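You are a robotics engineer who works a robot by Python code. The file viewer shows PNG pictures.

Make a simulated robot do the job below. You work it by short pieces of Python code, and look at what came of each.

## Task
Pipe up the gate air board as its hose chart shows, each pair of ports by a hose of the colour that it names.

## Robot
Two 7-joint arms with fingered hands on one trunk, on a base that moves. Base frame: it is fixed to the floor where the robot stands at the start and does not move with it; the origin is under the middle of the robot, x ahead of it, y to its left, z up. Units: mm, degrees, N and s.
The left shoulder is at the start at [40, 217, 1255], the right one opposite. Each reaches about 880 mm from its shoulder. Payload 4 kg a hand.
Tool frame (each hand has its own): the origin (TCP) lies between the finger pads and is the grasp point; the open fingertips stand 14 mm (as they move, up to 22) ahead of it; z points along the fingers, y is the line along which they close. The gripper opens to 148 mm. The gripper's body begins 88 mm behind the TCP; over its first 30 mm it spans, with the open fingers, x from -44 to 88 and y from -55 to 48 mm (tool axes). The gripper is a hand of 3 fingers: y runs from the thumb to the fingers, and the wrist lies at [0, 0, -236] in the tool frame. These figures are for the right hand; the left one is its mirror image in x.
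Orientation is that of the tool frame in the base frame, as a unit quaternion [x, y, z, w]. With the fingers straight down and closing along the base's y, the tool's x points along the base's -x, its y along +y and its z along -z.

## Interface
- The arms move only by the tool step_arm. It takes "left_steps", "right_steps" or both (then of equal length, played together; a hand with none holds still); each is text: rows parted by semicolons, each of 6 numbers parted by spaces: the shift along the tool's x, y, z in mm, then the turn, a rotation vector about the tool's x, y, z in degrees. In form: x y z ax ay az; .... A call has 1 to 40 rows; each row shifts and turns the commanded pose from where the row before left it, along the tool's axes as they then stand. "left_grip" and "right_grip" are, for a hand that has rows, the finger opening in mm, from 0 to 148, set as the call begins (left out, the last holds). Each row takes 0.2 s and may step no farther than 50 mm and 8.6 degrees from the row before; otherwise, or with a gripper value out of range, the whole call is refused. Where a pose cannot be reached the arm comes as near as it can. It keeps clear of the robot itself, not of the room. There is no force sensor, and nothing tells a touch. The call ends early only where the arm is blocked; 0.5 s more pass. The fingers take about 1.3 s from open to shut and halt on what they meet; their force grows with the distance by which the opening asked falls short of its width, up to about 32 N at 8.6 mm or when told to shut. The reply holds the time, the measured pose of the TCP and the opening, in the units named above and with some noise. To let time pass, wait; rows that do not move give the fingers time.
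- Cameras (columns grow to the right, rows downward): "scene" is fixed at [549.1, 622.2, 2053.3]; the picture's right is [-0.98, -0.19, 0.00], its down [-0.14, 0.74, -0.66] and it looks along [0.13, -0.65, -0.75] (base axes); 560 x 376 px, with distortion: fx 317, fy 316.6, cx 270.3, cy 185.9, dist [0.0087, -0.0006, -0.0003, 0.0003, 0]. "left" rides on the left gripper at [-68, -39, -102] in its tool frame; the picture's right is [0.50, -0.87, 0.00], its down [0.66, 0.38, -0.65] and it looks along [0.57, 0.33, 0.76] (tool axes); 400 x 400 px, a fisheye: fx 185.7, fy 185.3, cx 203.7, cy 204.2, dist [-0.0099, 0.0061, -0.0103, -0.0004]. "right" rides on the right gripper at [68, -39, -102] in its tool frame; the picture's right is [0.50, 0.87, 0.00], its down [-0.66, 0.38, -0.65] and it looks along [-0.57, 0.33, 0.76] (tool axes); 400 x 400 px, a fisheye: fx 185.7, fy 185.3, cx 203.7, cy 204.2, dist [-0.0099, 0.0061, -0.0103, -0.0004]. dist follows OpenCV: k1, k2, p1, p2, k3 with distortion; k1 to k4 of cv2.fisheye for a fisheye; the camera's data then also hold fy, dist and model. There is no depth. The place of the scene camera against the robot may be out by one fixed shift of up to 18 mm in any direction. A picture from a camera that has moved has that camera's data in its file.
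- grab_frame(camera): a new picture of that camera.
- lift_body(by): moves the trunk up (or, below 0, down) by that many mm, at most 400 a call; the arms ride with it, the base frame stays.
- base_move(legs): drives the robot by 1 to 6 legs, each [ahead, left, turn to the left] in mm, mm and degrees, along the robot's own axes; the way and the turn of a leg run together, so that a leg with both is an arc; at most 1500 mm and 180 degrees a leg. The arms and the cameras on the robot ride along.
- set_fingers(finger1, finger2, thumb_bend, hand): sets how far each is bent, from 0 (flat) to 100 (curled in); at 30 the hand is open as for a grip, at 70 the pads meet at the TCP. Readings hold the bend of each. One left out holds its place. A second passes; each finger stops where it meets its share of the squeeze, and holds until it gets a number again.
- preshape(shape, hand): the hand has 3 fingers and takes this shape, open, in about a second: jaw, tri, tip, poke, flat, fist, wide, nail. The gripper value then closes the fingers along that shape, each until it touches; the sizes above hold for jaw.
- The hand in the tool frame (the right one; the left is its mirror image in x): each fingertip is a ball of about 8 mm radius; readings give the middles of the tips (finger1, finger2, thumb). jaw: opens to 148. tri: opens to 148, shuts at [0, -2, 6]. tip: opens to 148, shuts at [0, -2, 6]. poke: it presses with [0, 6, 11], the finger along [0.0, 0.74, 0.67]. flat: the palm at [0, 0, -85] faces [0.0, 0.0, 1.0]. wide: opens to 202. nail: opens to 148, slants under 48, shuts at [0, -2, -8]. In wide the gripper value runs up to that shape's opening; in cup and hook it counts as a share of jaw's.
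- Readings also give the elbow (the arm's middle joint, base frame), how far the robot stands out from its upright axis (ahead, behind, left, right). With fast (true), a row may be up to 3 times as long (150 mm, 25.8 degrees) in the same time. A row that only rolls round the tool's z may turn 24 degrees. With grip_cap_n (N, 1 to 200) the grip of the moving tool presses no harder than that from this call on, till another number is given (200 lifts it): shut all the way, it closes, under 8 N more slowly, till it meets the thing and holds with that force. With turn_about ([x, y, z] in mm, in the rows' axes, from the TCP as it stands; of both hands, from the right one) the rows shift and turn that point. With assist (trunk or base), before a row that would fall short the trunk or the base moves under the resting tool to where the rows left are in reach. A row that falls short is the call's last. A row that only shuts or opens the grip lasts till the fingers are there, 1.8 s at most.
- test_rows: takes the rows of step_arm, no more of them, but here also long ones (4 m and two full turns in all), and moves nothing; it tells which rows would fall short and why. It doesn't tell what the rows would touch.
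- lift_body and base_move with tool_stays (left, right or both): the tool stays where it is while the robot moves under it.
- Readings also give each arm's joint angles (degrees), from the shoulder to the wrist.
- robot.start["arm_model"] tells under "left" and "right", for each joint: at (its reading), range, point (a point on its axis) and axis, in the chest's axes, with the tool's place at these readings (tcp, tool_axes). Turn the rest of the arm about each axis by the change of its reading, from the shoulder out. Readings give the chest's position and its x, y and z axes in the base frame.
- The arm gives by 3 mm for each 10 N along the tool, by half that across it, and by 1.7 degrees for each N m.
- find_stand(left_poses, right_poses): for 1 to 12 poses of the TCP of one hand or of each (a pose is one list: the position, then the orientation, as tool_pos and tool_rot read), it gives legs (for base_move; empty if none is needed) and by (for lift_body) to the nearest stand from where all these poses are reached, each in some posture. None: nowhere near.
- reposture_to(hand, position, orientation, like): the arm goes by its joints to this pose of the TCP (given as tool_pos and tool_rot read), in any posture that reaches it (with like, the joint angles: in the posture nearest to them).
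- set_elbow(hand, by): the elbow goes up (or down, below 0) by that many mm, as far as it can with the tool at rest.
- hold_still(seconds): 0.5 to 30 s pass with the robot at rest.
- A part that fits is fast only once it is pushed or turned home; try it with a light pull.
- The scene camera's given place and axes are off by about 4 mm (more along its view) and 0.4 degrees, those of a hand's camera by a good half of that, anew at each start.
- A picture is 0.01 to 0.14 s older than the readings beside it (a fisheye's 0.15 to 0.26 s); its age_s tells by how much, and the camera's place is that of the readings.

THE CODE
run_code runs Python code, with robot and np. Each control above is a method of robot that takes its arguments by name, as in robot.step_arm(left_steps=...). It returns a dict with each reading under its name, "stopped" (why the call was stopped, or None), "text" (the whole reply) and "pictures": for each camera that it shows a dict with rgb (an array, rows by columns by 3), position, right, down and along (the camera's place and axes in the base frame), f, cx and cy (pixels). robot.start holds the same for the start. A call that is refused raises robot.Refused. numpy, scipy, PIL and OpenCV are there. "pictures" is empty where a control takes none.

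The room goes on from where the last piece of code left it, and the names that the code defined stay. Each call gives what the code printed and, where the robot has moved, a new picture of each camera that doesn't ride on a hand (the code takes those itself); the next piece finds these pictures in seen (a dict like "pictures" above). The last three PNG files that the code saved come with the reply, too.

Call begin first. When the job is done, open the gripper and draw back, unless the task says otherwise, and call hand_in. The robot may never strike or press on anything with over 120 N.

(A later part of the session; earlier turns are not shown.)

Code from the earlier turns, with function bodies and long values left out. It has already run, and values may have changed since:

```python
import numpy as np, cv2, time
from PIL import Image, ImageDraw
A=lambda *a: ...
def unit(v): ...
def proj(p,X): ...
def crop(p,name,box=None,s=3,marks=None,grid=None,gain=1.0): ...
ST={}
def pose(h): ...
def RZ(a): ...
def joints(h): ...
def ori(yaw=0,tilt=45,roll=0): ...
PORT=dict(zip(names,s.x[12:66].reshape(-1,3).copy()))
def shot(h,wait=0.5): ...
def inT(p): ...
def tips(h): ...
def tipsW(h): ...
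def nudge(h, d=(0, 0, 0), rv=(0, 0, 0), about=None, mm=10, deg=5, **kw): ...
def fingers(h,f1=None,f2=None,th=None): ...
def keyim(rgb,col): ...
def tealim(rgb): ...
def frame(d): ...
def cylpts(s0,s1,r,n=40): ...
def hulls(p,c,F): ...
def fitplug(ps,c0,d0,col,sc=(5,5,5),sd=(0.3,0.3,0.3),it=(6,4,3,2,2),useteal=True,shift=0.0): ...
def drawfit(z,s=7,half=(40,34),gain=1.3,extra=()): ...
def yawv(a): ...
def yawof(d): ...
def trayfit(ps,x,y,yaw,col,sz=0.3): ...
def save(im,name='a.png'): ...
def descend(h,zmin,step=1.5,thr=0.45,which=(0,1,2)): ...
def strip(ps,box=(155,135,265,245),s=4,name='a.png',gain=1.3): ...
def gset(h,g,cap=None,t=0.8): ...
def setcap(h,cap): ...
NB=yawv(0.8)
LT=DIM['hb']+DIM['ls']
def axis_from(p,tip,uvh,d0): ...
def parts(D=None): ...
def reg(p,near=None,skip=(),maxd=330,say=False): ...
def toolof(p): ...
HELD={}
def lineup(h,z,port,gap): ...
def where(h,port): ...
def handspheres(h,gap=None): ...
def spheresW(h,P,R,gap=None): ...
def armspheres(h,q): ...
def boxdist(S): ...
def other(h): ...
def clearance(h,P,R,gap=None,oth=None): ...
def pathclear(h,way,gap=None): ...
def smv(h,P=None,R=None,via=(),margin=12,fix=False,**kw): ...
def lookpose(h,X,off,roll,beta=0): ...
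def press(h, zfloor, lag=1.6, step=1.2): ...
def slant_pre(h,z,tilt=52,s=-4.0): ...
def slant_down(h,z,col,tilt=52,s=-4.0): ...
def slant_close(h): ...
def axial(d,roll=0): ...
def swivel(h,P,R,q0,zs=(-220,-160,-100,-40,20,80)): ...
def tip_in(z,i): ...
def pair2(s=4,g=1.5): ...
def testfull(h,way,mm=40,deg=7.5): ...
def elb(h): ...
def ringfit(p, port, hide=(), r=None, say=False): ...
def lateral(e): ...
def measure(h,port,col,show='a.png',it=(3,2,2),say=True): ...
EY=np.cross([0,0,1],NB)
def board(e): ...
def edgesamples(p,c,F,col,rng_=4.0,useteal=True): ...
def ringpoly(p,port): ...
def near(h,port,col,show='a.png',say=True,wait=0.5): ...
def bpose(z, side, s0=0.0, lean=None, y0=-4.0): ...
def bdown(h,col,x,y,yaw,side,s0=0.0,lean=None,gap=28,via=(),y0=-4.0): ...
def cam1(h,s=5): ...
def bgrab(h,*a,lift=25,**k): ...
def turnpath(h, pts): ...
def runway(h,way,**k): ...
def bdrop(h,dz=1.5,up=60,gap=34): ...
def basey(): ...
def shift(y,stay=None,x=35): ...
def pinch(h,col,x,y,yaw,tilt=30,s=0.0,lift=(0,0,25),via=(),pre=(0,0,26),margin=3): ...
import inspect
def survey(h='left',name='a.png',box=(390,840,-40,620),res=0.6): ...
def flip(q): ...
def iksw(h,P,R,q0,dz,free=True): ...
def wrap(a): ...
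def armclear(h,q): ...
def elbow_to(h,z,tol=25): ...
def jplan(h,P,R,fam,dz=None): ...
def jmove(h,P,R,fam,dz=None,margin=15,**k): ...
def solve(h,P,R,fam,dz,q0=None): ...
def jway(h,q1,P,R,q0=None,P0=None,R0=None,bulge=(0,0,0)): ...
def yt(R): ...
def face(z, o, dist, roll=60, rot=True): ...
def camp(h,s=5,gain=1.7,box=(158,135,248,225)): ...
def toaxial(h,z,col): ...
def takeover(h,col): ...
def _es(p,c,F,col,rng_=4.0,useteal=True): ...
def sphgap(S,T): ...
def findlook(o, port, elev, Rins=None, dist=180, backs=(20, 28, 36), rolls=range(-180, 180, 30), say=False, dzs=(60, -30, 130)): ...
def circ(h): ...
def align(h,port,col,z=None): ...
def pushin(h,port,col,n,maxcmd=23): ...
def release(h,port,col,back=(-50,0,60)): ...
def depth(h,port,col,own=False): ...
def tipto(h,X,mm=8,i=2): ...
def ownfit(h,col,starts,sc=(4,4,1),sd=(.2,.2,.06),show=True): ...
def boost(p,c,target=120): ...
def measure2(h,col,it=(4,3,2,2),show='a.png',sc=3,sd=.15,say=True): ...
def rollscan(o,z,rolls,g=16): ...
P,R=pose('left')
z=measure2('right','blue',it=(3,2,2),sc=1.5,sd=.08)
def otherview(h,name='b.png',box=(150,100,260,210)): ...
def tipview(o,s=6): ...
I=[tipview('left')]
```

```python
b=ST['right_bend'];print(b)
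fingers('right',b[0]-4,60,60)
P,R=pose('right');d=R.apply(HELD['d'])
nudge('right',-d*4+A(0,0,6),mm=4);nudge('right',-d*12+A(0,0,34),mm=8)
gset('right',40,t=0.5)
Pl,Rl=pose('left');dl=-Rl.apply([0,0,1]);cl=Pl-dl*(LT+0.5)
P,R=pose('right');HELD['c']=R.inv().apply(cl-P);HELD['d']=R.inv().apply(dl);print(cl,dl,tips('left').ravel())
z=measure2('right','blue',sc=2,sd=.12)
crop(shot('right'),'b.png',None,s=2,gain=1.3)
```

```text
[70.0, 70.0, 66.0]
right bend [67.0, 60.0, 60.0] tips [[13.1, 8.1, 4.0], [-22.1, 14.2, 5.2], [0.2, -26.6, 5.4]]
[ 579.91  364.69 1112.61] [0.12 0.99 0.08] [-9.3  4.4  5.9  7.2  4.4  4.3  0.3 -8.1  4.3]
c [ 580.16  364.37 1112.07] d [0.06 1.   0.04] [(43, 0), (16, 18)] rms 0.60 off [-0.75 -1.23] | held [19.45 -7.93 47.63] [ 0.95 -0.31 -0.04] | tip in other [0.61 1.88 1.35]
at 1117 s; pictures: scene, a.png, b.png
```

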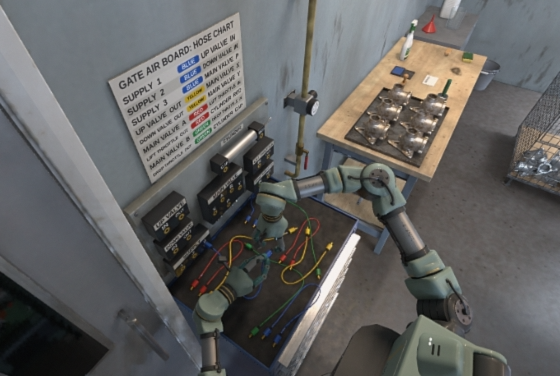

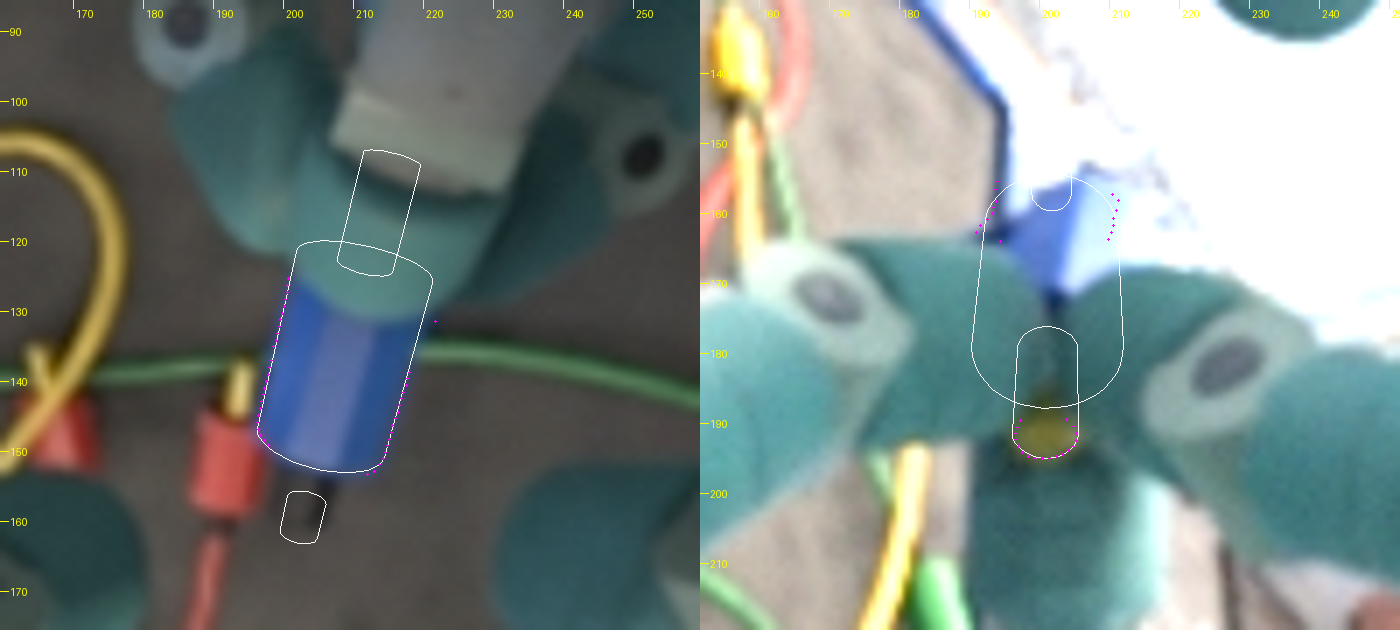

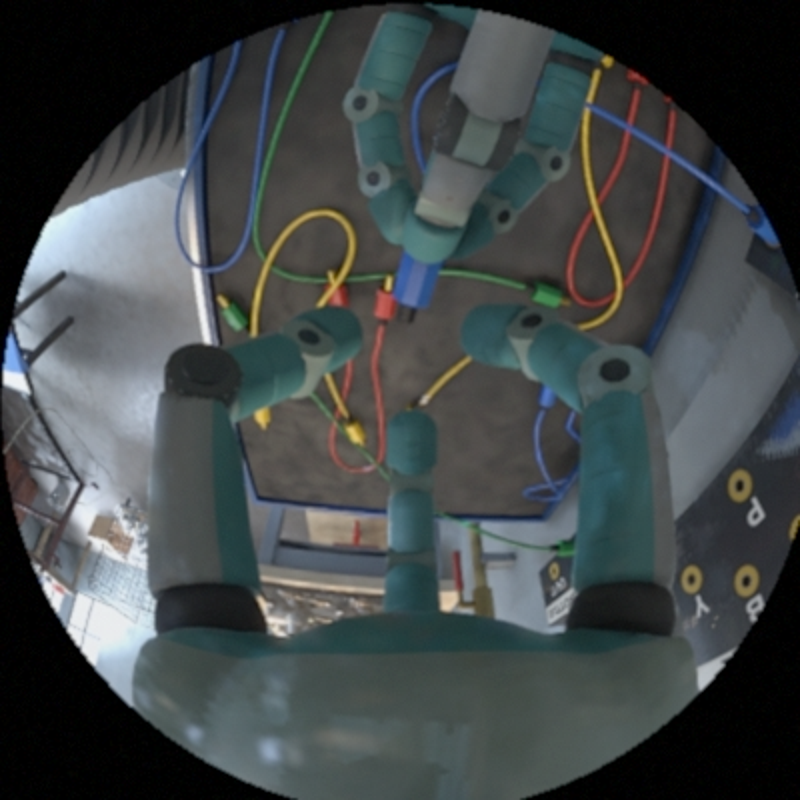

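```python
h='right';c,d=z['c'],z['d']
smv(h,c-d*45+A(0,0,40),pose(h)[1],margin=5)
Rf=axial(d,0)
jmove(h,c-d*45+A(0,0,15),Rf,1,-60)
P,R=pose(h);HELD['c']=R.inv().apply(c-P);HELD['d']=R.inv().apply(d)
z=measure2('right','blue',sc=2,sd=.1)
crop(shot('right'),'b.png',None,s=2,gain=1.3)
```

```text
right at [ 577.91  319.87 1151.9 ] err [0.47 0.38 1.64] [ 0.08 -0.08  0.  ] gap 40.0 q [ 123.   32. -120.   86.  -92.   97. -142.]
q [ 123.   32. -120.   86.  -92.   97. -142.] -> [  76.   55.  -93.   73.  -19.   83. -132.] box [ 577.  319. 1125.] [ 578.  320. 1149.] hand clr {'other': 37} arm clr {}
right at [ 577.06  321.58 1123.2 ] err [-0.38  2.09 -2.06] [-0.19 -0.15 -0.22] gap 40.3 q [  75.   56.  -91.   74.  -20.   81. -131.]
elbow [ 296.01   29.16 1194.6 ]
c [ 579.85  365.41 1113.99] d [0.12 0.99 0.09] [(28, 0), (6, 16)] rms 0.60 off [-3.51 -0.42] | held [-0.74 10.34 43.98] [ 0.06 -0.05  1.  ] | tip in other [-1.2   0.85 -0.82]
at 1124 s; pictures: scene, a.png, b.png
```

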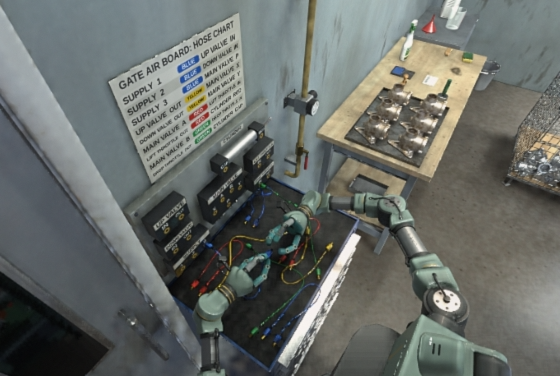

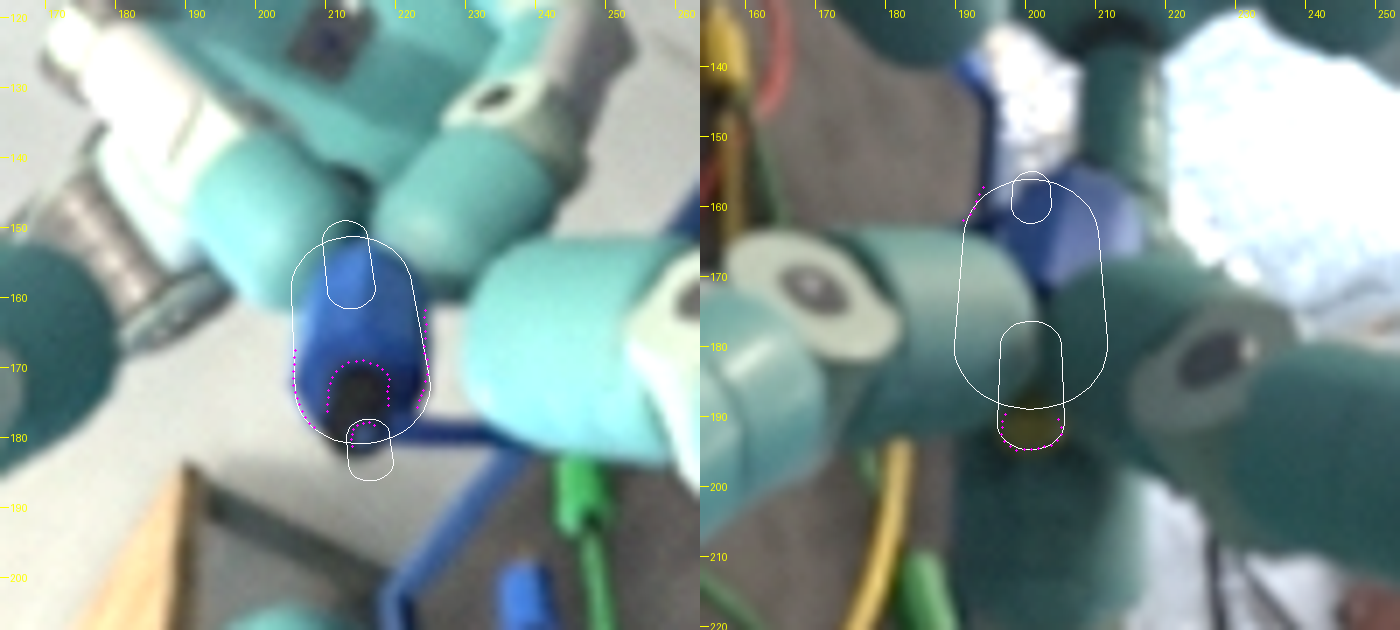

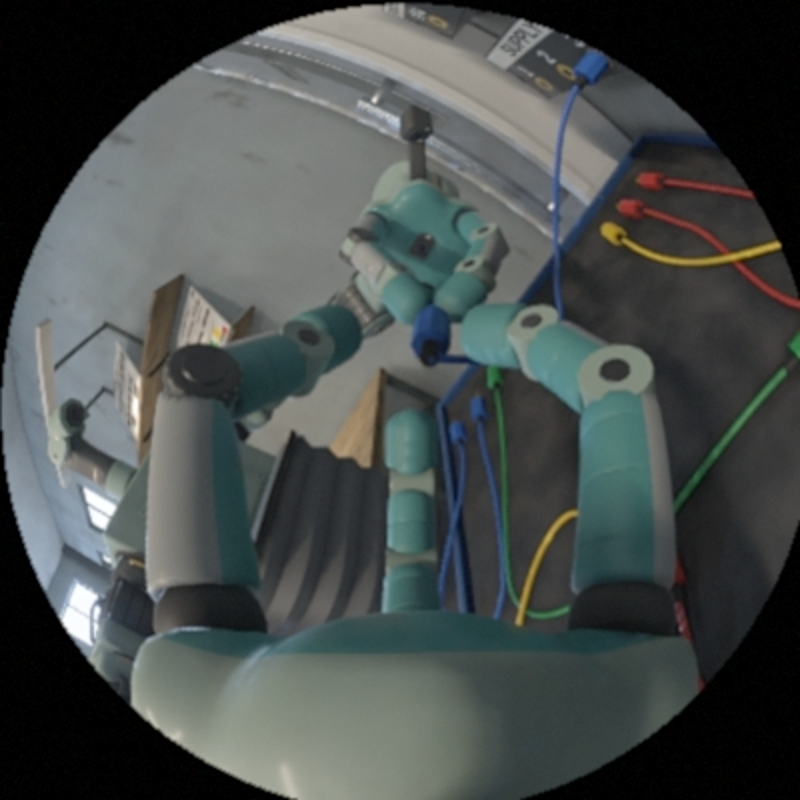

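```python
h='right'
def refit(h,col,ds=((0,0,0),),show='a.png',sc=2,sd=.1,target=90):
    po=shot(other(h));ph=shot(h,0);P,R=toolof(ph);c=P+R.apply(HELD['c']);d=R.apply(HELD['d']);ps=[boost(ph,c,target),boost(po,c,target)];best=None
    for e in ds:
        d1=unit(d+A(e));z=fitplug(ps,c+LT*(d-d1),d1,col,it=(4,3,2,2),sc=(sc,)*3,sd=(sd,)*3,shift=1.5);s=sum(len(k) for k in z['S'])/(0.4+z['rms'])
        if best is None or s>best[0]: best=(s,z)
    z=best[1];HELD['c']=R.inv().apply(z['c']-P);HELD['d']=R.inv().apply(z['d']);HELD['tip']=HELD['c']+LT*HELD['d']
    print('c',z['c'],'d',z['d'],z['n'],'rms %.2f'%z['rms'],'off',z['off'][1],'| held',HELD['c'],HELD['d'],'| tip in other',tip_in(z,1))
    if show: save(drawfit(z,7,half=(50,45),gain=1.3),show)
    return z
DS=((0,0,0),(0,0,.1),(0,0,-.1),(.1,0,0),(-.1,0,0))
z=refit(h,'blue',DS,show='b.png')
Rf=axial(z['d'],0);P,R=pose(h);nudge(h,z['c']-Rf.apply([0,0,24])-P,(Rf*R.inv()).as_rotvec(degrees=True),mm=6)
P,R=pose(h);HELD['c']=R.inv().apply(z['c']-P);HELD['d']=R.inv().apply(z['d'])
z=refit(h,'blue',DS)
```

```text
c [ 579.93  366.73 1114.24] d [0.15 0.98 0.12] [(27, 0), (4, 15)] rms 0.52 off [-4.34 -0.47] | held [-0.75 10.12 45.32] [ 0.09 -0.09  0.99] | tip in other [-2.23  0.23 -2.05]
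c [ 580.77  365.16 1113.88] d [ 0.15  0.99 -0.02] [(22, 0), (11, 16)] rms 0.76 off [ 1.4  -0.08] | held [-1.36 -0.12 22.31] [0.   0.14 0.99] | tip in other [-1.07  0.91 -0.64]
at 1127 s; pictures: scene, b.png, a.png
```

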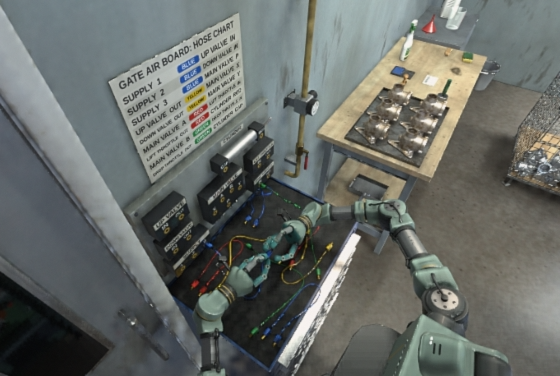

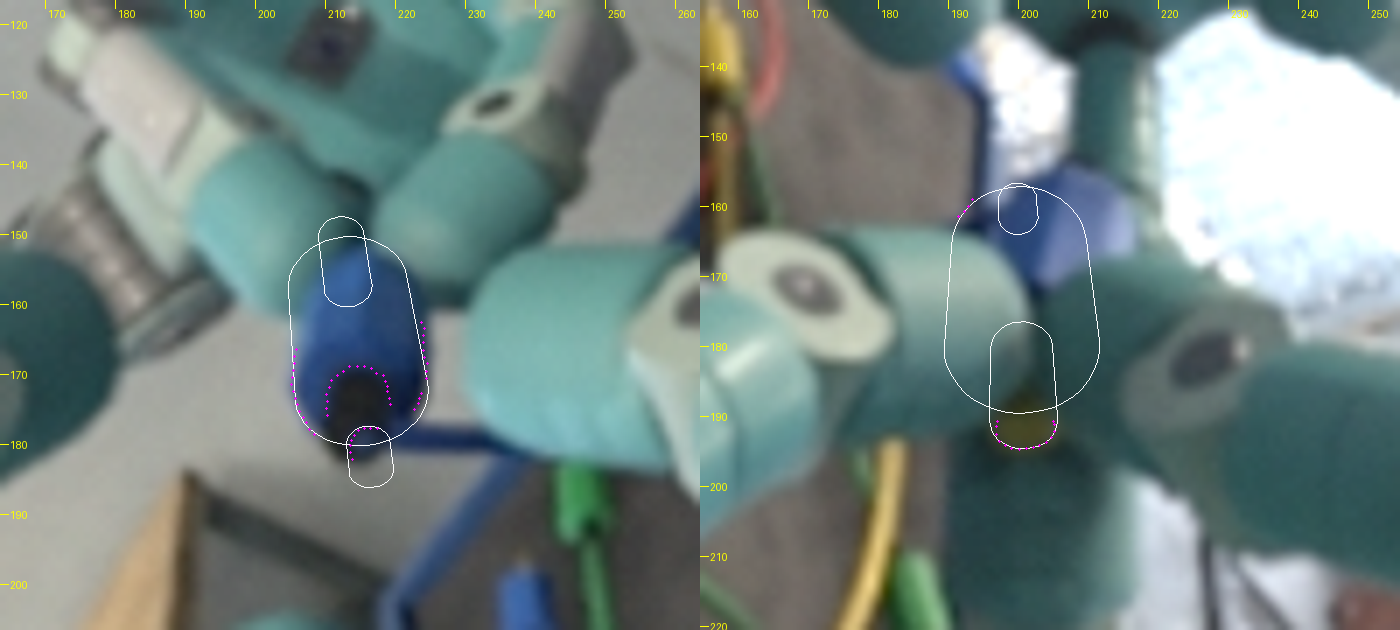

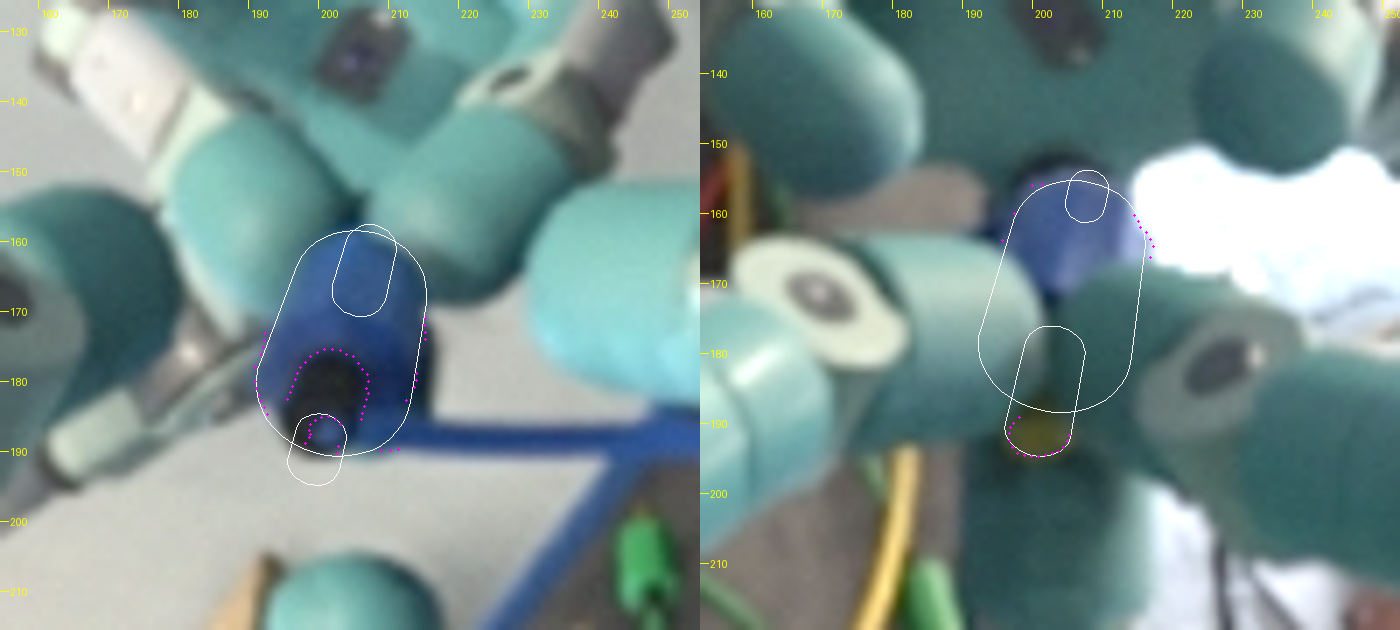

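```python
gset(h,34,t=0.5)
Rf=axial(z['d'],0);P,R=pose(h);nudge(h,z['c']-Rf.apply([0,0,12])-P,(Rf*R.inv()).as_rotvec(degrees=True),mm=4,deg=3)
P,R=pose(h);HELD['c']=R.inv().apply(z['c']-P);HELD['d']=R.inv().apply(z['d'])
z=refit(h,'blue',show=None,sc=1.5,sd=.06)
nudge(h,pose(h)[1].apply(HELD['c']-A(0,0,9)));HELD['c']=A(0,0,9)
z=refit(h,'blue',sc=1.5,sd=.06);print(tips('left').ravel())
```

```text
c [ 578.81  369.77 1114.35] d [0.15 0.99 0.07] [(30, 0), (7, 16)] rms 0.77 off [-3.67 -5.46] | held [-2.81  0.33 17.31] [-0.01 -0.09  1.  ] | tip in other [-2.58  0.09 -2.78]
c [ 580.48  366.49 1113.5 ] d [0.19 0.98 0.04] [(43, 0), (4, 15)] rms 0.74 off [ 0.52 -0.22] | held [ 2.22 -0.29  5.36] [ 0.04 -0.06  1.  ] | tip in other [-1.97  0.27 -1.74]
[-9.3  4.4  5.9  7.2  4.4  4.3  0.3 -8.1  4.3]
at 1131 s; pictures: scene, a.png
```

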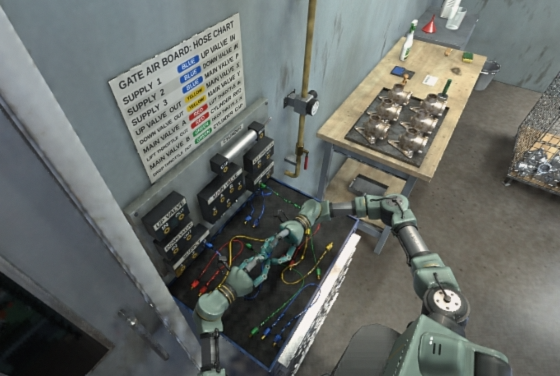

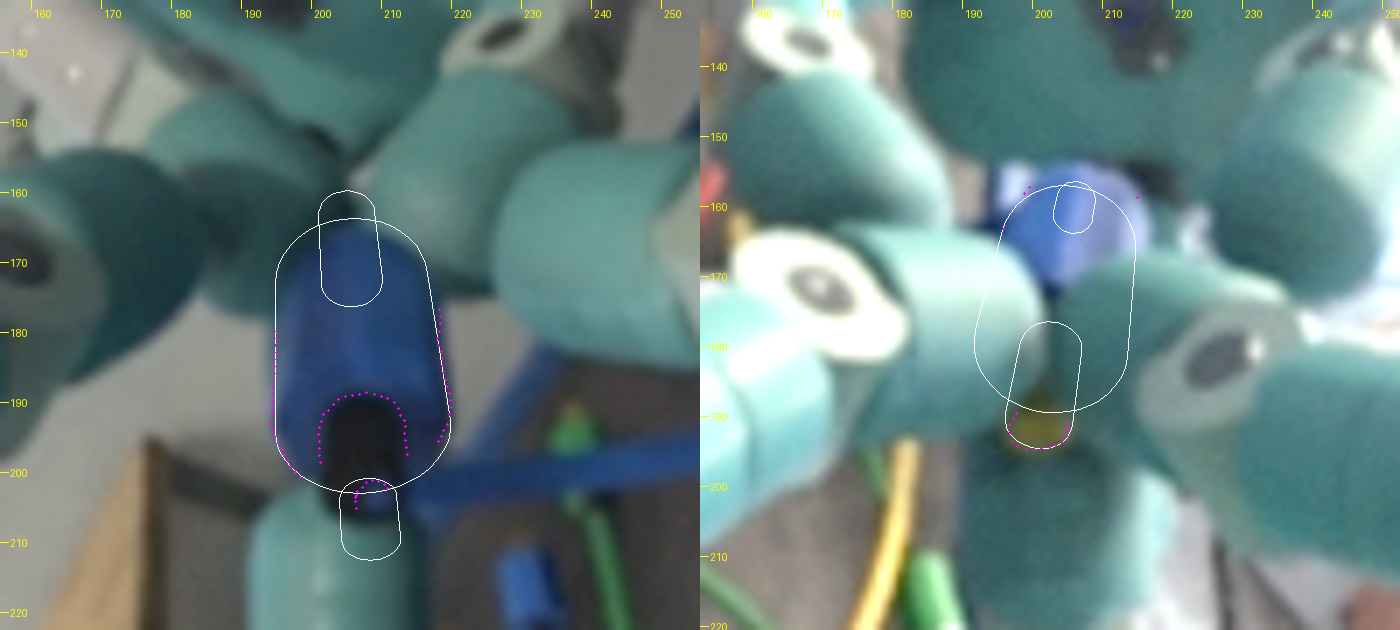

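```python
nudge(h,pose(h)[1].apply(A(2.4,-0.8,-4.0)));HELD['c']=A(0,0,9)
I=[camp(h,gain=1.5)]
gset(h,0,cap=6,t=1.0);gset(h,0,cap=20,t=0.6);print('closed',tips(h).ravel(),ST[h+'_finger_gap'],circ(h))
I.append(camp(h,gain=1.5))
r=np.hypot(*(tips(h)[:,:2]-circ(h)).T);print(r)
assert 12<r.mean()<17
gset('left',30,t=0.6);nudge('left',pose('left')[1].apply([0,0,-45]),mm=15)
I.append(camp(h,gain=1.5));save(np.hstack(I),'b.png')
HELD['c']=np.r_[circ(h)*0.7,8.5];HELD['d']=A(0,0,1)
z=measure2(h,'blue',it=(3,2,2),sc=1.0,sd=.06)
```

```text
closed [ 11.8   6.7   5.  -11.1   6.6   6.2   0.3 -11.7   5.8] 9.5 [0.37 1.05]
[12.75 12.75 12.75]
c [ 581.08  366.35 1113.33] d [0.19 0.96 0.18] [(20, 0), (19, 0)] rms 0.66 off [-3.12 -0.64] | held [-0.65 -0.53  9.84] [ 0.04 -0.21  0.98] | tip in other [-1.36 -0.92 44.59]
at 1141 s; pictures: scene, b.png, a.png
```

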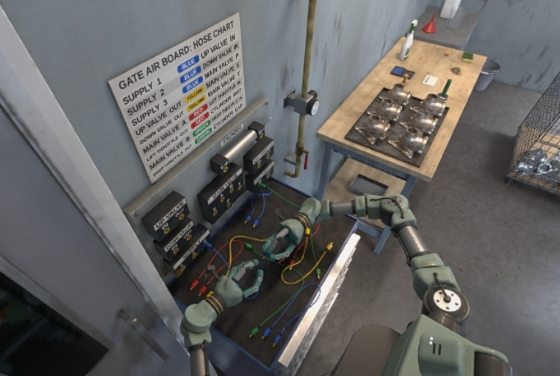

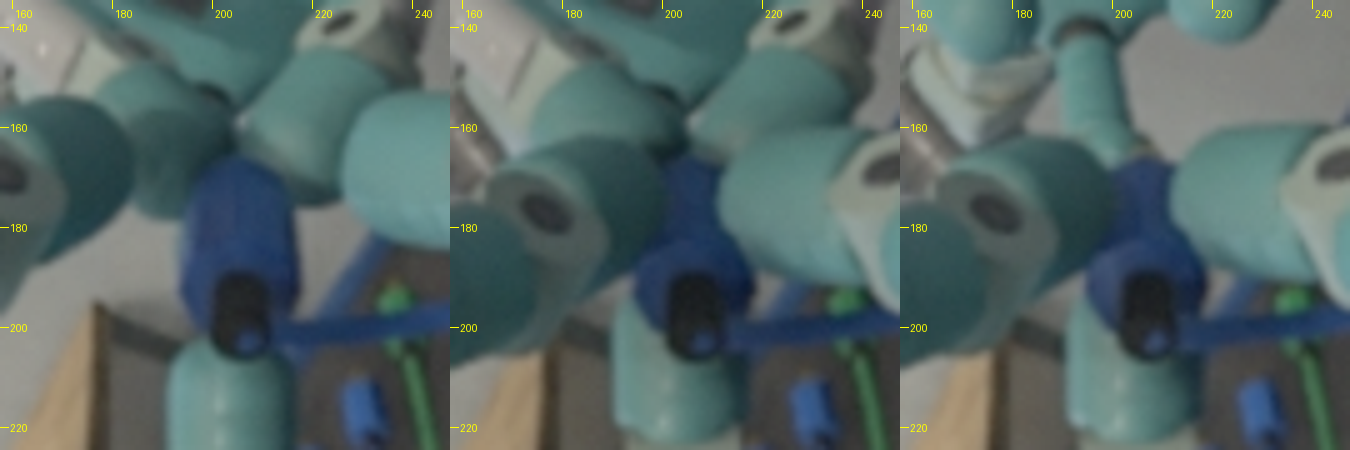

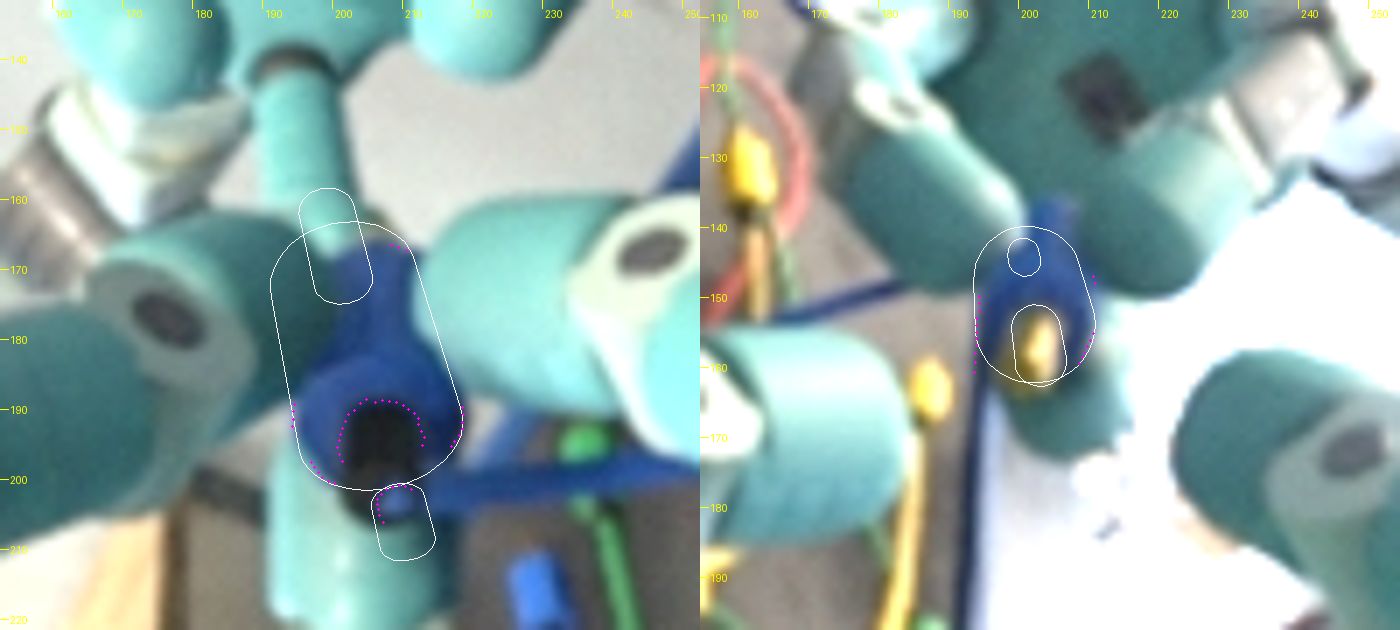

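```python
s=inspect.getsource(_es) if False else open('lib12.py').read()
i=s.rindex('def _es(');j=s.index('def sphgap');f=s[i:j]
f=f.replace("if k in('hose','boot') and not behind: continue","if k in('hose','boot') and not behind: continue\n        if k=='hose' and OPT.get('nohose'): continue")
f=f.replace("K=keyim(p['rgb'],'brass' if k=='stem' else col);","K=p['rgb'].max(2).astype(np.float32) if k=='boot' else keyim(p['rgb'],'brass' if k=='stem' else col);")
f=f.replace("if inside('body',q)<3 or inside('hose',q)>-2.5: continue","if (inside('hose',q)>-2.5 and not OPT.get('nohose')) or (n@ax>0.3 and inside('body',q)<2): continue")
f='OPT=globals().get("OPT",{})\n'+f
open('lib12.py','a').write(f);exec(f);OPT['nohose']=True
HELD['c']=np.r_[circ(h)*0.7,8.5];HELD['d']=A(0,0.05,1)
z=measure2(h,'blue',it=(3,2,2),sc=1.0,sd=.06)
smv('left',pose('left')[0]+A(-25,90,70),pose('left')[1])
elbow_to(h,1200);print(joints(h))
Pp=PORT['P']-NB*(34+80)
jmove(h,Pp,ori(0.8,88),-1,-40)
print(tips(h).ravel())
crop(shot('right'),'b.png',None,s=2,gain=1.3);crop(shot('left'),'c.png',None,s=2,gain=1.3)
```

```text
c [ 580.79  367.06 1111.34] d [0.18 0.98 0.02] [(22, 1), (16, 7)] rms 0.65 off [ 0.09 -3.4 ] | held [-1.05  1.43 10.54] [ 0.03 -0.04  1.  ] | tip in other [-0.73  1.84 45.63]
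left at [ 562.42  524.97 1189.5 ] err [-2.77  0.28  0.5 ] [-0.   -0.01  0.16] gap 30.3 q [ 65.  33. -55.  87. -61.  67. -86.]
[  75.    56.9  -91.9   84.1  -14.3   63.6 -125.4]
q [  75.   57.  -92.   84.  -14.   64. -125.] -> [ 82.  50. -94. 123.  15. -85. -60.] box [ 586.  310. 1119.] [ 673.  354. 1177.] hand clr {} arm clr {}
right at [ 669.8   309.26 1176.3 ] err [-2.79 -1.21 -0.96] [ 0.47  0.03 -0.06] gap 10.0 q [ 58.  48. -62. 124.  15. -83. -81.]
elbow [ 307.24   60.46 1123.9 ]
[ 13.    6.9   5.9 -11.6   5.9   6.    0.3 -11.7   5.8]
at 1147 s; pictures: scene, a.png, b.png, c.png
```

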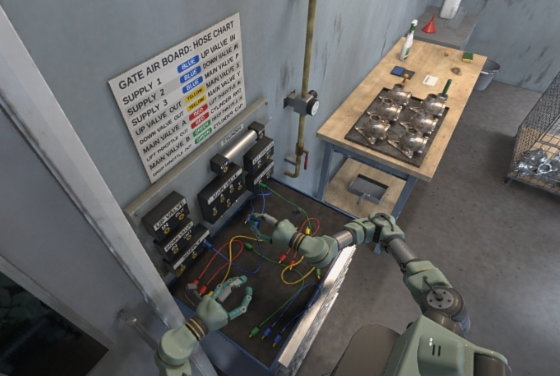

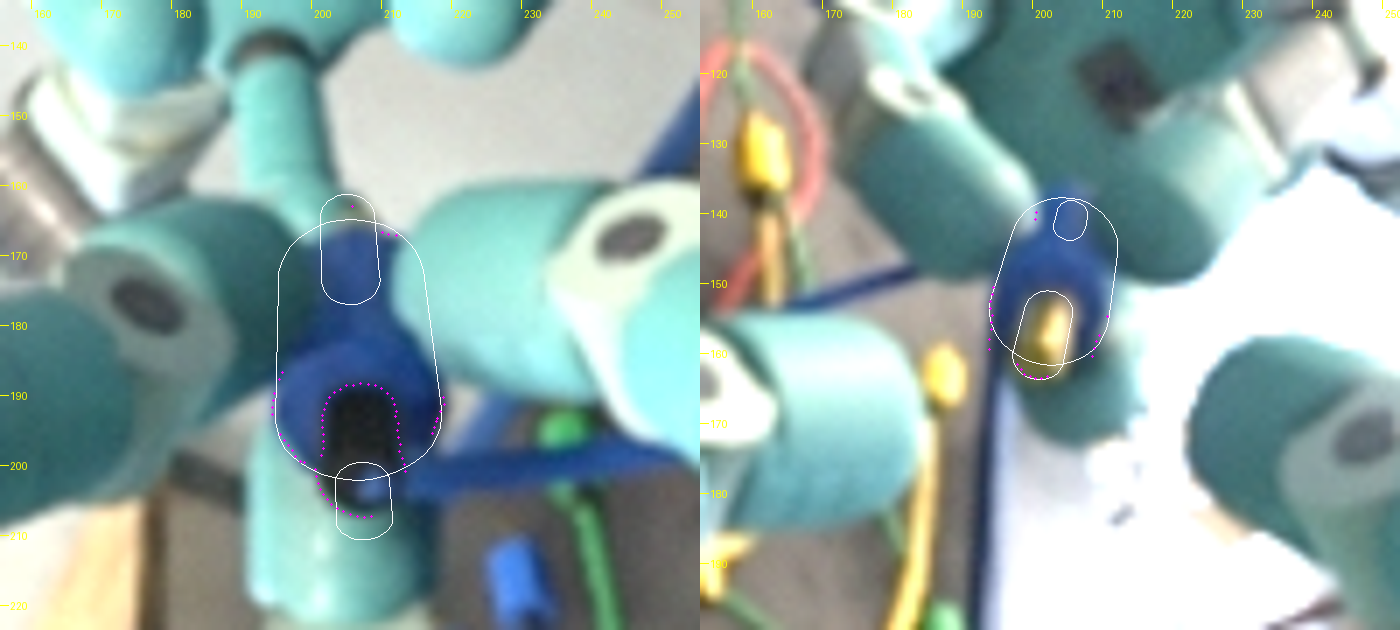

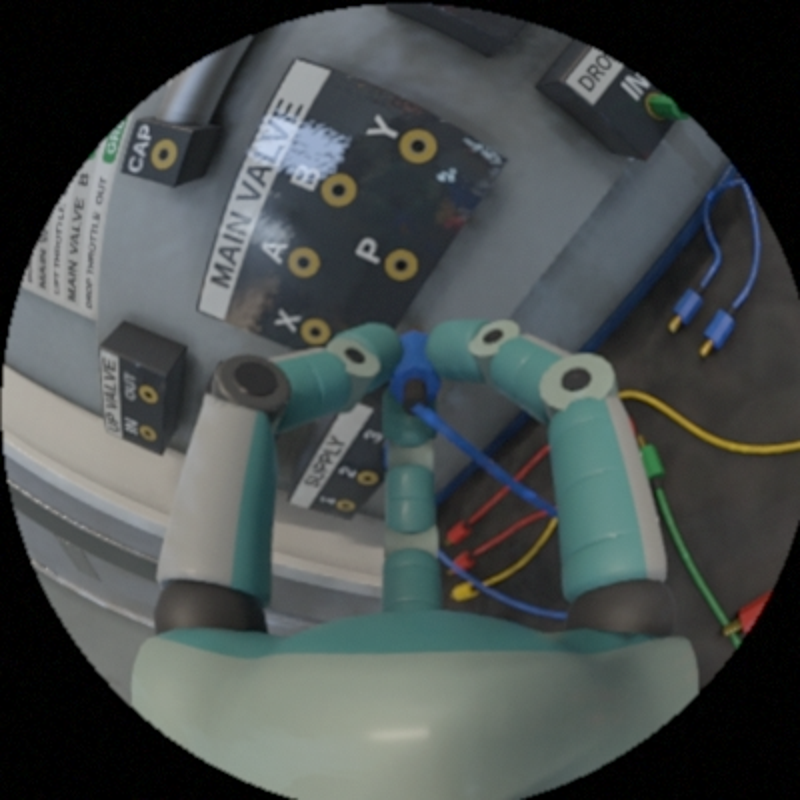

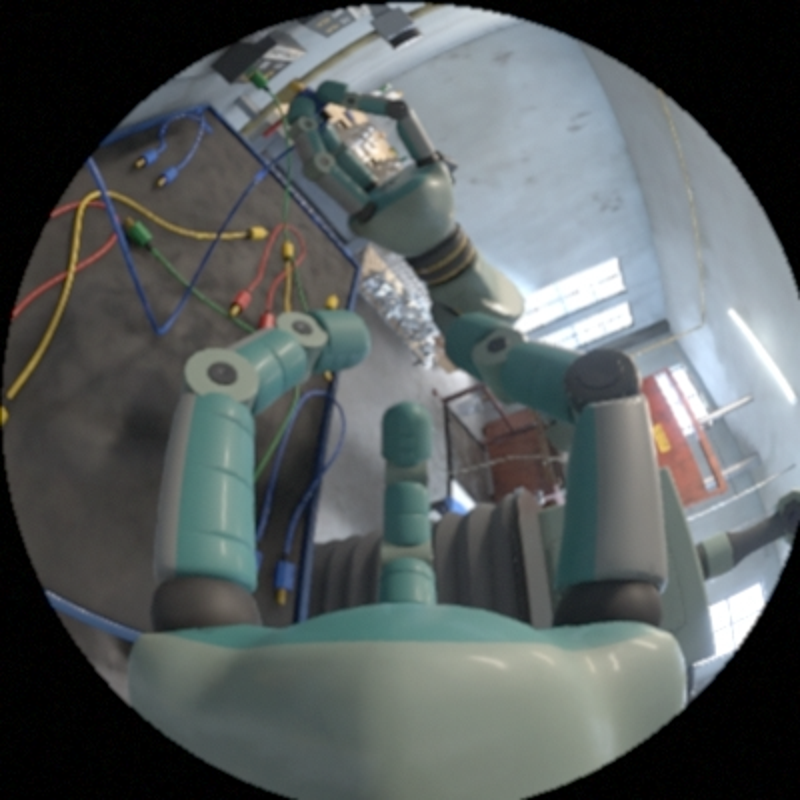

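```python
f=f.replace("or (n@ax>0.3 and inside('body',q)<2): continue","or (n@ax>0.3 and inside('body',q)<2) or n@ax<-0.4: continue")
open('lib12.py','a').write(f);exec(f)
HELD['c']=np.r_[circ(h)*0.7,9];HELD['d']=A(0,0,1)
elbow_to('right',1190)
gset('left',20,t=0.5)
Ls=findlook('left','P',55,say=True,rolls=range(30,100,15),backs=(20,26,32))
Ls2=findlook('left','P',35,say=True,rolls=range(30,100,15),backs=(20,26,32))
```

```text
55 back 20 roll 60 beta -10 clr 31 dz 60 [  98.   -2.  -73.   47. -120.   93.  -95.] m 21 [ 694.  423. 1188.] [-57.  30.  60.]
55 back 26 roll 75 beta -10 clr 30 dz 60 [  99.    1.  -78.   58. -122.   86.  -90.] m 24 [ 699.  426. 1184.] [-44.  33.  79.]
55 back 32 roll 90 beta -10 clr 30 dz 60 [  99.    4.  -82.   66. -128.   82.  -88.] m 27 [ 705.  430. 1183.] [-34.  38.  96.]
55 back 20 roll 75 beta -10 clr 20 dz 60 [  98.   -4.  -71.   41. -124.   94. -114.] m 19 [ 716.  434. 1190.] [-52.  30.  79.]
35 back 20 roll 45 beta -10 clr 26 dz 60 [100.  11. -99.  64. -74.  50. -80.] m 34 [ 690.  417. 1150.] [-69.  48.  43.]
35 back 32 roll 75 beta -10 clr 31 dz 60 [ 100.   13. -101.   77. -109.   41.  -62.] m 36 [ 708.  426. 1142.] [-49.  51.  77.]
35 back 26 roll 60 beta -10 clr 27 dz 60 [ 100.   12. -100.   72.  -89.   43.  -71.] m 35 [ 699.  421. 1144.] [-58.  49.  60.]
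35 back 20 roll 60 beta -10 clr 23 dz 60 [ 100.   10. -100.   60.  -73.   50.  -97.] m 33 [ 712.  429. 1148.] [-65.  47.  60.]
at 1150 s; pictures: scene
```

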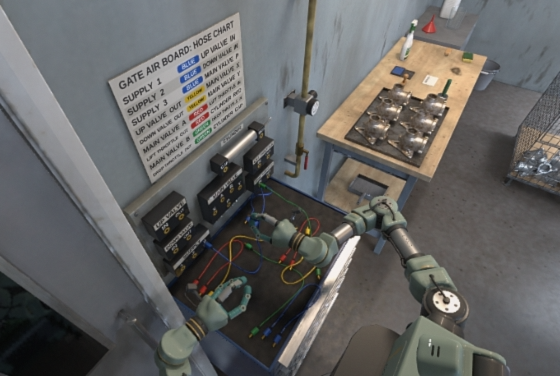

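```python
L=Ls[1];Pl,Rl=L['P'],L['R']
jmove('left',A(600,500,1220),Rl,1,L['dz'])
smv('left',Pl,Rl,margin=15)
smv('right',PORT['P']-NB*(34+33),ori(0.8,88))
z=measure('right','P','blue',show='b.png',it=(4,3,2,2))
assert z['rms']<0.8
n=align('right','P','blue',z)
```

```text
q [ 65.  33. -55.  87. -61.  67. -85.] -> [  98.   18.  -70.   94. -129.  101.  -78.] box [ 568.  500. 1194.] [ 600.  521. 1220.] hand clr {} arm clr {}
left at [ 600.74  497.93 1218.3 ] err [ 0.74 -2.07 -1.7 ] [-0.12 -0.14  0.04] gap 20.3 q [ 111.   20.  -89.   94. -111.   81.  -68.]
elbow [ 405.21  849.56 1376.3 ]
left at [ 699.22  426.01 1182.3 ] err [ 0.32 -0.06 -1.46] [-0.01  0.39 -0.26] gap 20.3 q [ 104.    2.  -91.   59. -107.   77.  -86.]
right at [ 720.14  308.4  1177.7 ] err [ 0.56 -2.72  0.44] [ 0.05 -0.18 -0.17] gap 10.0 q [ 77.  47. -85. 114.  14. -77. -69.]
tip-port [-34.44  -3.14  -2.5 ] d [ 1.   -0.   -0.08] [(22, 0), (12, 28)] rms 0.45 ring 72 72 held tip [ 1.3   3.16 32.34] [0.02 0.05 1.  ] px [209.1  166.77]
tip-port [-32.13  -0.54   0.65] d [ 1.   -0.02  0.02] [(19, 0), (7, 29)] rms 0.74 ring 72 72 held tip [ 2.73  2.44 32.42] [0.06 0.03 1.  ] px [209.25 165.04]
near [-10.8   -0.48   0.43] own [-10.91  -0.59   0.51] ringn 44 72 [(10, 26)] miss [0.1, 0.1] tcp [-45.58  -0.13   1.44]
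near [-10.03   0.35   0.68] own [-9.43  0.51  0.68] ringn 43 64 [(7, 20)] miss [0.2, 0.2] tcp [-41.9    0.64   1.44]
near [-8.11  0.38 -0.26] own [-8.07  0.35 -0.22] ringn 42 61 [(14, 18)] miss [0.1, 0.1] tcp [-40.75   1.     1.44]
near [-7.84  0.42 -0.15] own [-8.09  0.26 -0.05] ringn 42 61 [(13, 18)] miss [0.0, 0.0] tcp [-40.75   1.     1.54]
near [-2.45  0.36 -0.6 ] own [-2.21  0.73 -0.94] ringn 37 56 [(12, 6)] miss [0.4, 0.3] tcp [-35.63   1.71   0.14]
near [-2.24  0.73 -0.88] own [-2.22  0.79 -0.94] ringn 37 56 [(13, 5)] miss [0.1, 0.1] tcp [-35.63   1.71   0.14]
near [-2.69 -0.34  0.42] own [-2.62 -0.21  0.3 ] ringn 32 56 [(8, 6)] miss [0.1, 0.1] tcp [-35.34   0.75   0.24]
near [-2.84 -0.38  0.27] own [-2.6  -0.21  0.15] ringn 33 56 [(12, 6)] miss [0.1, 0.1] tcp [-35.34   0.75   0.24]
near [-2.6   1.08  0.3 ] own [-2.77  0.9   0.45] ringn 32 56 [(10, 5)] miss [0.2, 0.1] tcp [-35.56   3.37   2.54]
at 1172 s; pictures: scene, b.png, a.png
```

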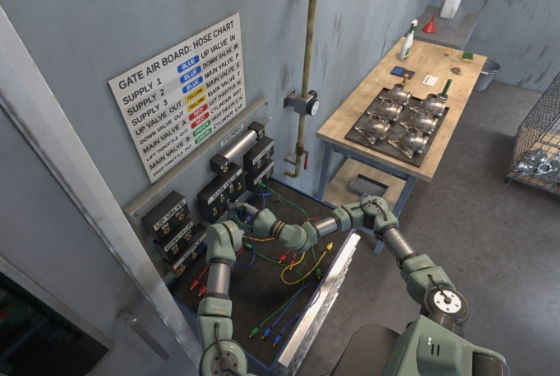

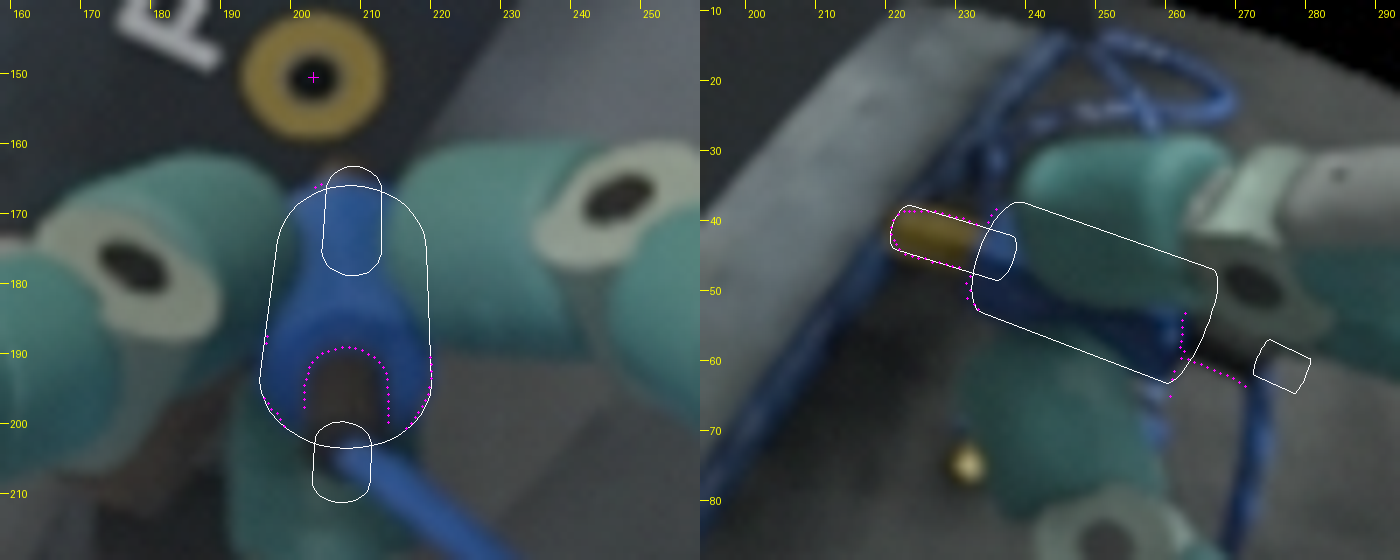

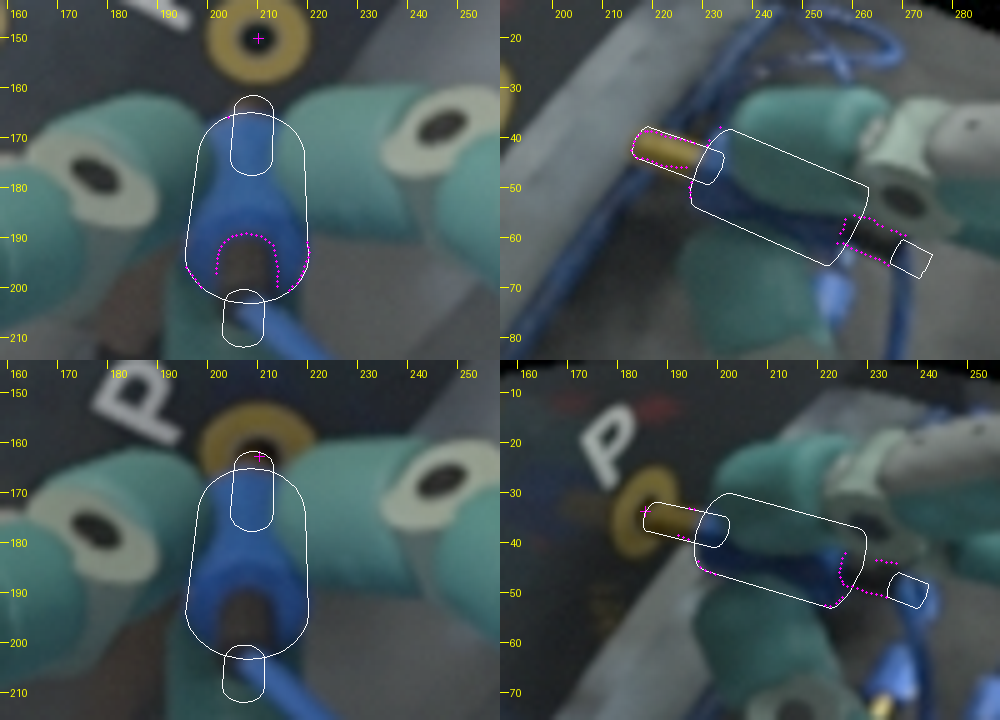

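```python
src='''
def viewp(o,port): return ringfit(reg(shot(o),port),port)
def measureN(h,port,col,extra,show='a.png',it=(3,2,2)):
    po=viewp(other(h),port);ph=ringfit(reg(shot(h,0),port),port)
    P,R=toolof(ph);c0=P+R.apply(HELD['c']);d0=R.apply(HELD['d'])
    z=fitplug([ph,po]+list(extra),c0,d0,col,it=it,sc=(2,2,2),sd=(.1,.1,.1),shift=0.15)
    HELD['c']=R.inv().apply(z['c']-P);HELD['d']=R.inv().apply(z['d']);HELD['tip']=HELD['c']+LT*HELD['d']
    z['e']=lateral(z['tip']-PORT[port])
    print('tip-port',z['e'],'d',z['d'].round(3),z['n'],'rms %.2f'%z['rms'],'off',z['off'][1:].ravel(),'held tip',HELD['tip'],HELD['d'],'px',proj(inT(ph),HELD['tip'])[0])
    if show: save(drawfit(z,5,half=(42,38),gain=1.5,extra=[PORT[port]]),show)
    return z
'''
open('lib12.py','a').write(src);exec(src)
nudge('right',-NB*28,mm=7)
v1=viewp('left','P')
L9=findlook('left','P',90,say=True,rolls=range(60,180,15),backs=(20,26,32))
print(yt(pose('left')[1]))
```

```text
[-45.  33.  78.]
at 1174 s; pictures: scene
```

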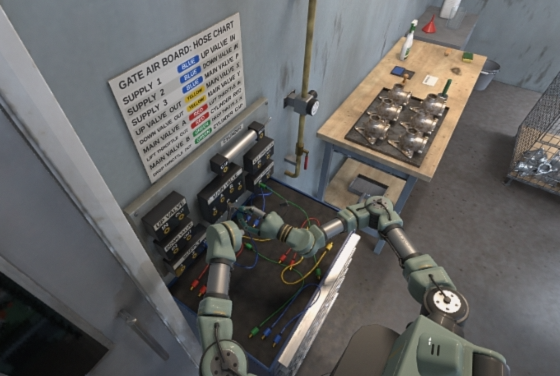

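```python
for dist in(180,210):
  for el in(10,20):
    for L in findlook('left','P',el,rolls=range(-60,61,15),backs=(20,26,32),dist=dist,dzs=(-30,60)):
        S=spheresW('left',L['P'],L['R'],20);print(dist,el,L['back'],L['roll'],L['beta'],round(L['c']),L['q'].round(),L['P'].round(),'low',(S[:,2]-S[:,3]).min().round())
```

```text
180 10 20 45 -10 28 [  86.   14.  -97.   64.  -34.   26. -118.] [ 705.  403. 1102.] low 1056.0
180 10 26 60 -10 26 [  86.   15.  -98.   70.  -56.   13. -103.] [ 718.  407. 1098.] low 1050.0
180 10 32 60 -10 28 [  86.   16.  -99.   78. -131.   11.  -25.] [ 708.  400. 1097.] low 1048.0
180 10 26 45 -10 20 [ 86.  16. -98.  74. -58.  13. -86.] [ 696.  395. 1101.] low 1054.0
180 20 26 60 -10 31 [ 85.  16. -86.  73. -95.  34. -79.] [ 711.  415. 1116.] low 1076.0
180 20 20 45 -10 26 [ 85.  14. -84.  67. -78.  42. -89.] [ 700.  412. 1120.] low 1083.0
180 20 32 60 -10 22 [  85.   16.  -88.   81. -120.   32.  -49.] [ 700.  408. 1113.] low 1072.0
210 10 20 30 -10 38 [ 86.  20. -94.  75. -41.  25. -97.] [ 674.  420. 1116.] low 1074.0
210 10 20 45 -10 39 [  86.   19.  -96.   71.  -40.   26. -114.] [ 694.  430. 1107.] low 1060.0
210 10 26 45 -10 42 [ 86.  21. -96.  81. -69.  13. -76.] [ 682.  421. 1106.] low 1059.0
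210 10 26 60 -10 39 [ 86.  21. -97.  77. -67.  13. -93.] [ 704.  433. 1103.] low 1054.0
210 20 20 30 -10 38 [ 84.  20. -81.  76. -81.  43. -69.] [ 669.  427. 1139.] low 1105.0
210 20 20 45 -10 44 [ 85.  19. -82.  73. -81.  43. -86.] [ 689.  438. 1130.] low 1092.0
210 20 26 45 -10 39 [ 85.  21. -84.  83. -99.  36. -59.] [ 676.  428. 1128.] low 1089.0
210 20 26 60 -10 44 [ 85.  21. -84.  79. -99.  36. -76.] [ 697.  441. 1125.] low 1085.0
at 1174 s; pictures: none, as the robot has not moved
```

```python
def look(o,port,elev,back,roll,beta=-10,dist=180):
    sg=1 if o=='left' else -1;e,b=np.radians(elev),np.radians(back)
    return lookpose(o,PORT[port]-NB*20,dist*(-NB*np.sin(b)+np.cos(b)*(EY*sg*np.cos(e)+A(0,0,np.sin(e)))),roll,beta)
smv('left',*look('left','P',15,20,30,-10,210),via=[look('left','P',35,22,55,-10,205)])
z=measureN('right','P','blue',[v1],it=(4,3,2,2))
```

```text
left at [ 669.49  426.28 1127.1 ] err [-1.73  2.17 -0.52] [ 0.31 -0.15 -0.07] gap 20.3 q [ 74.  18. -66.  77. -93.  49. -72.]
tip-port [-30.    -0.46   0.18] d [1.   0.06 0.01] [(21, 0), (14, 25), (20, 30)] rms 0.58 off [-0.02 -0.17  0.04 -0.73] held tip [ 1.13  1.9  32.49] [0.01 0.02 1.  ] px [207.67 166.18]
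at 1177 s; pictures: scene, a.png
```

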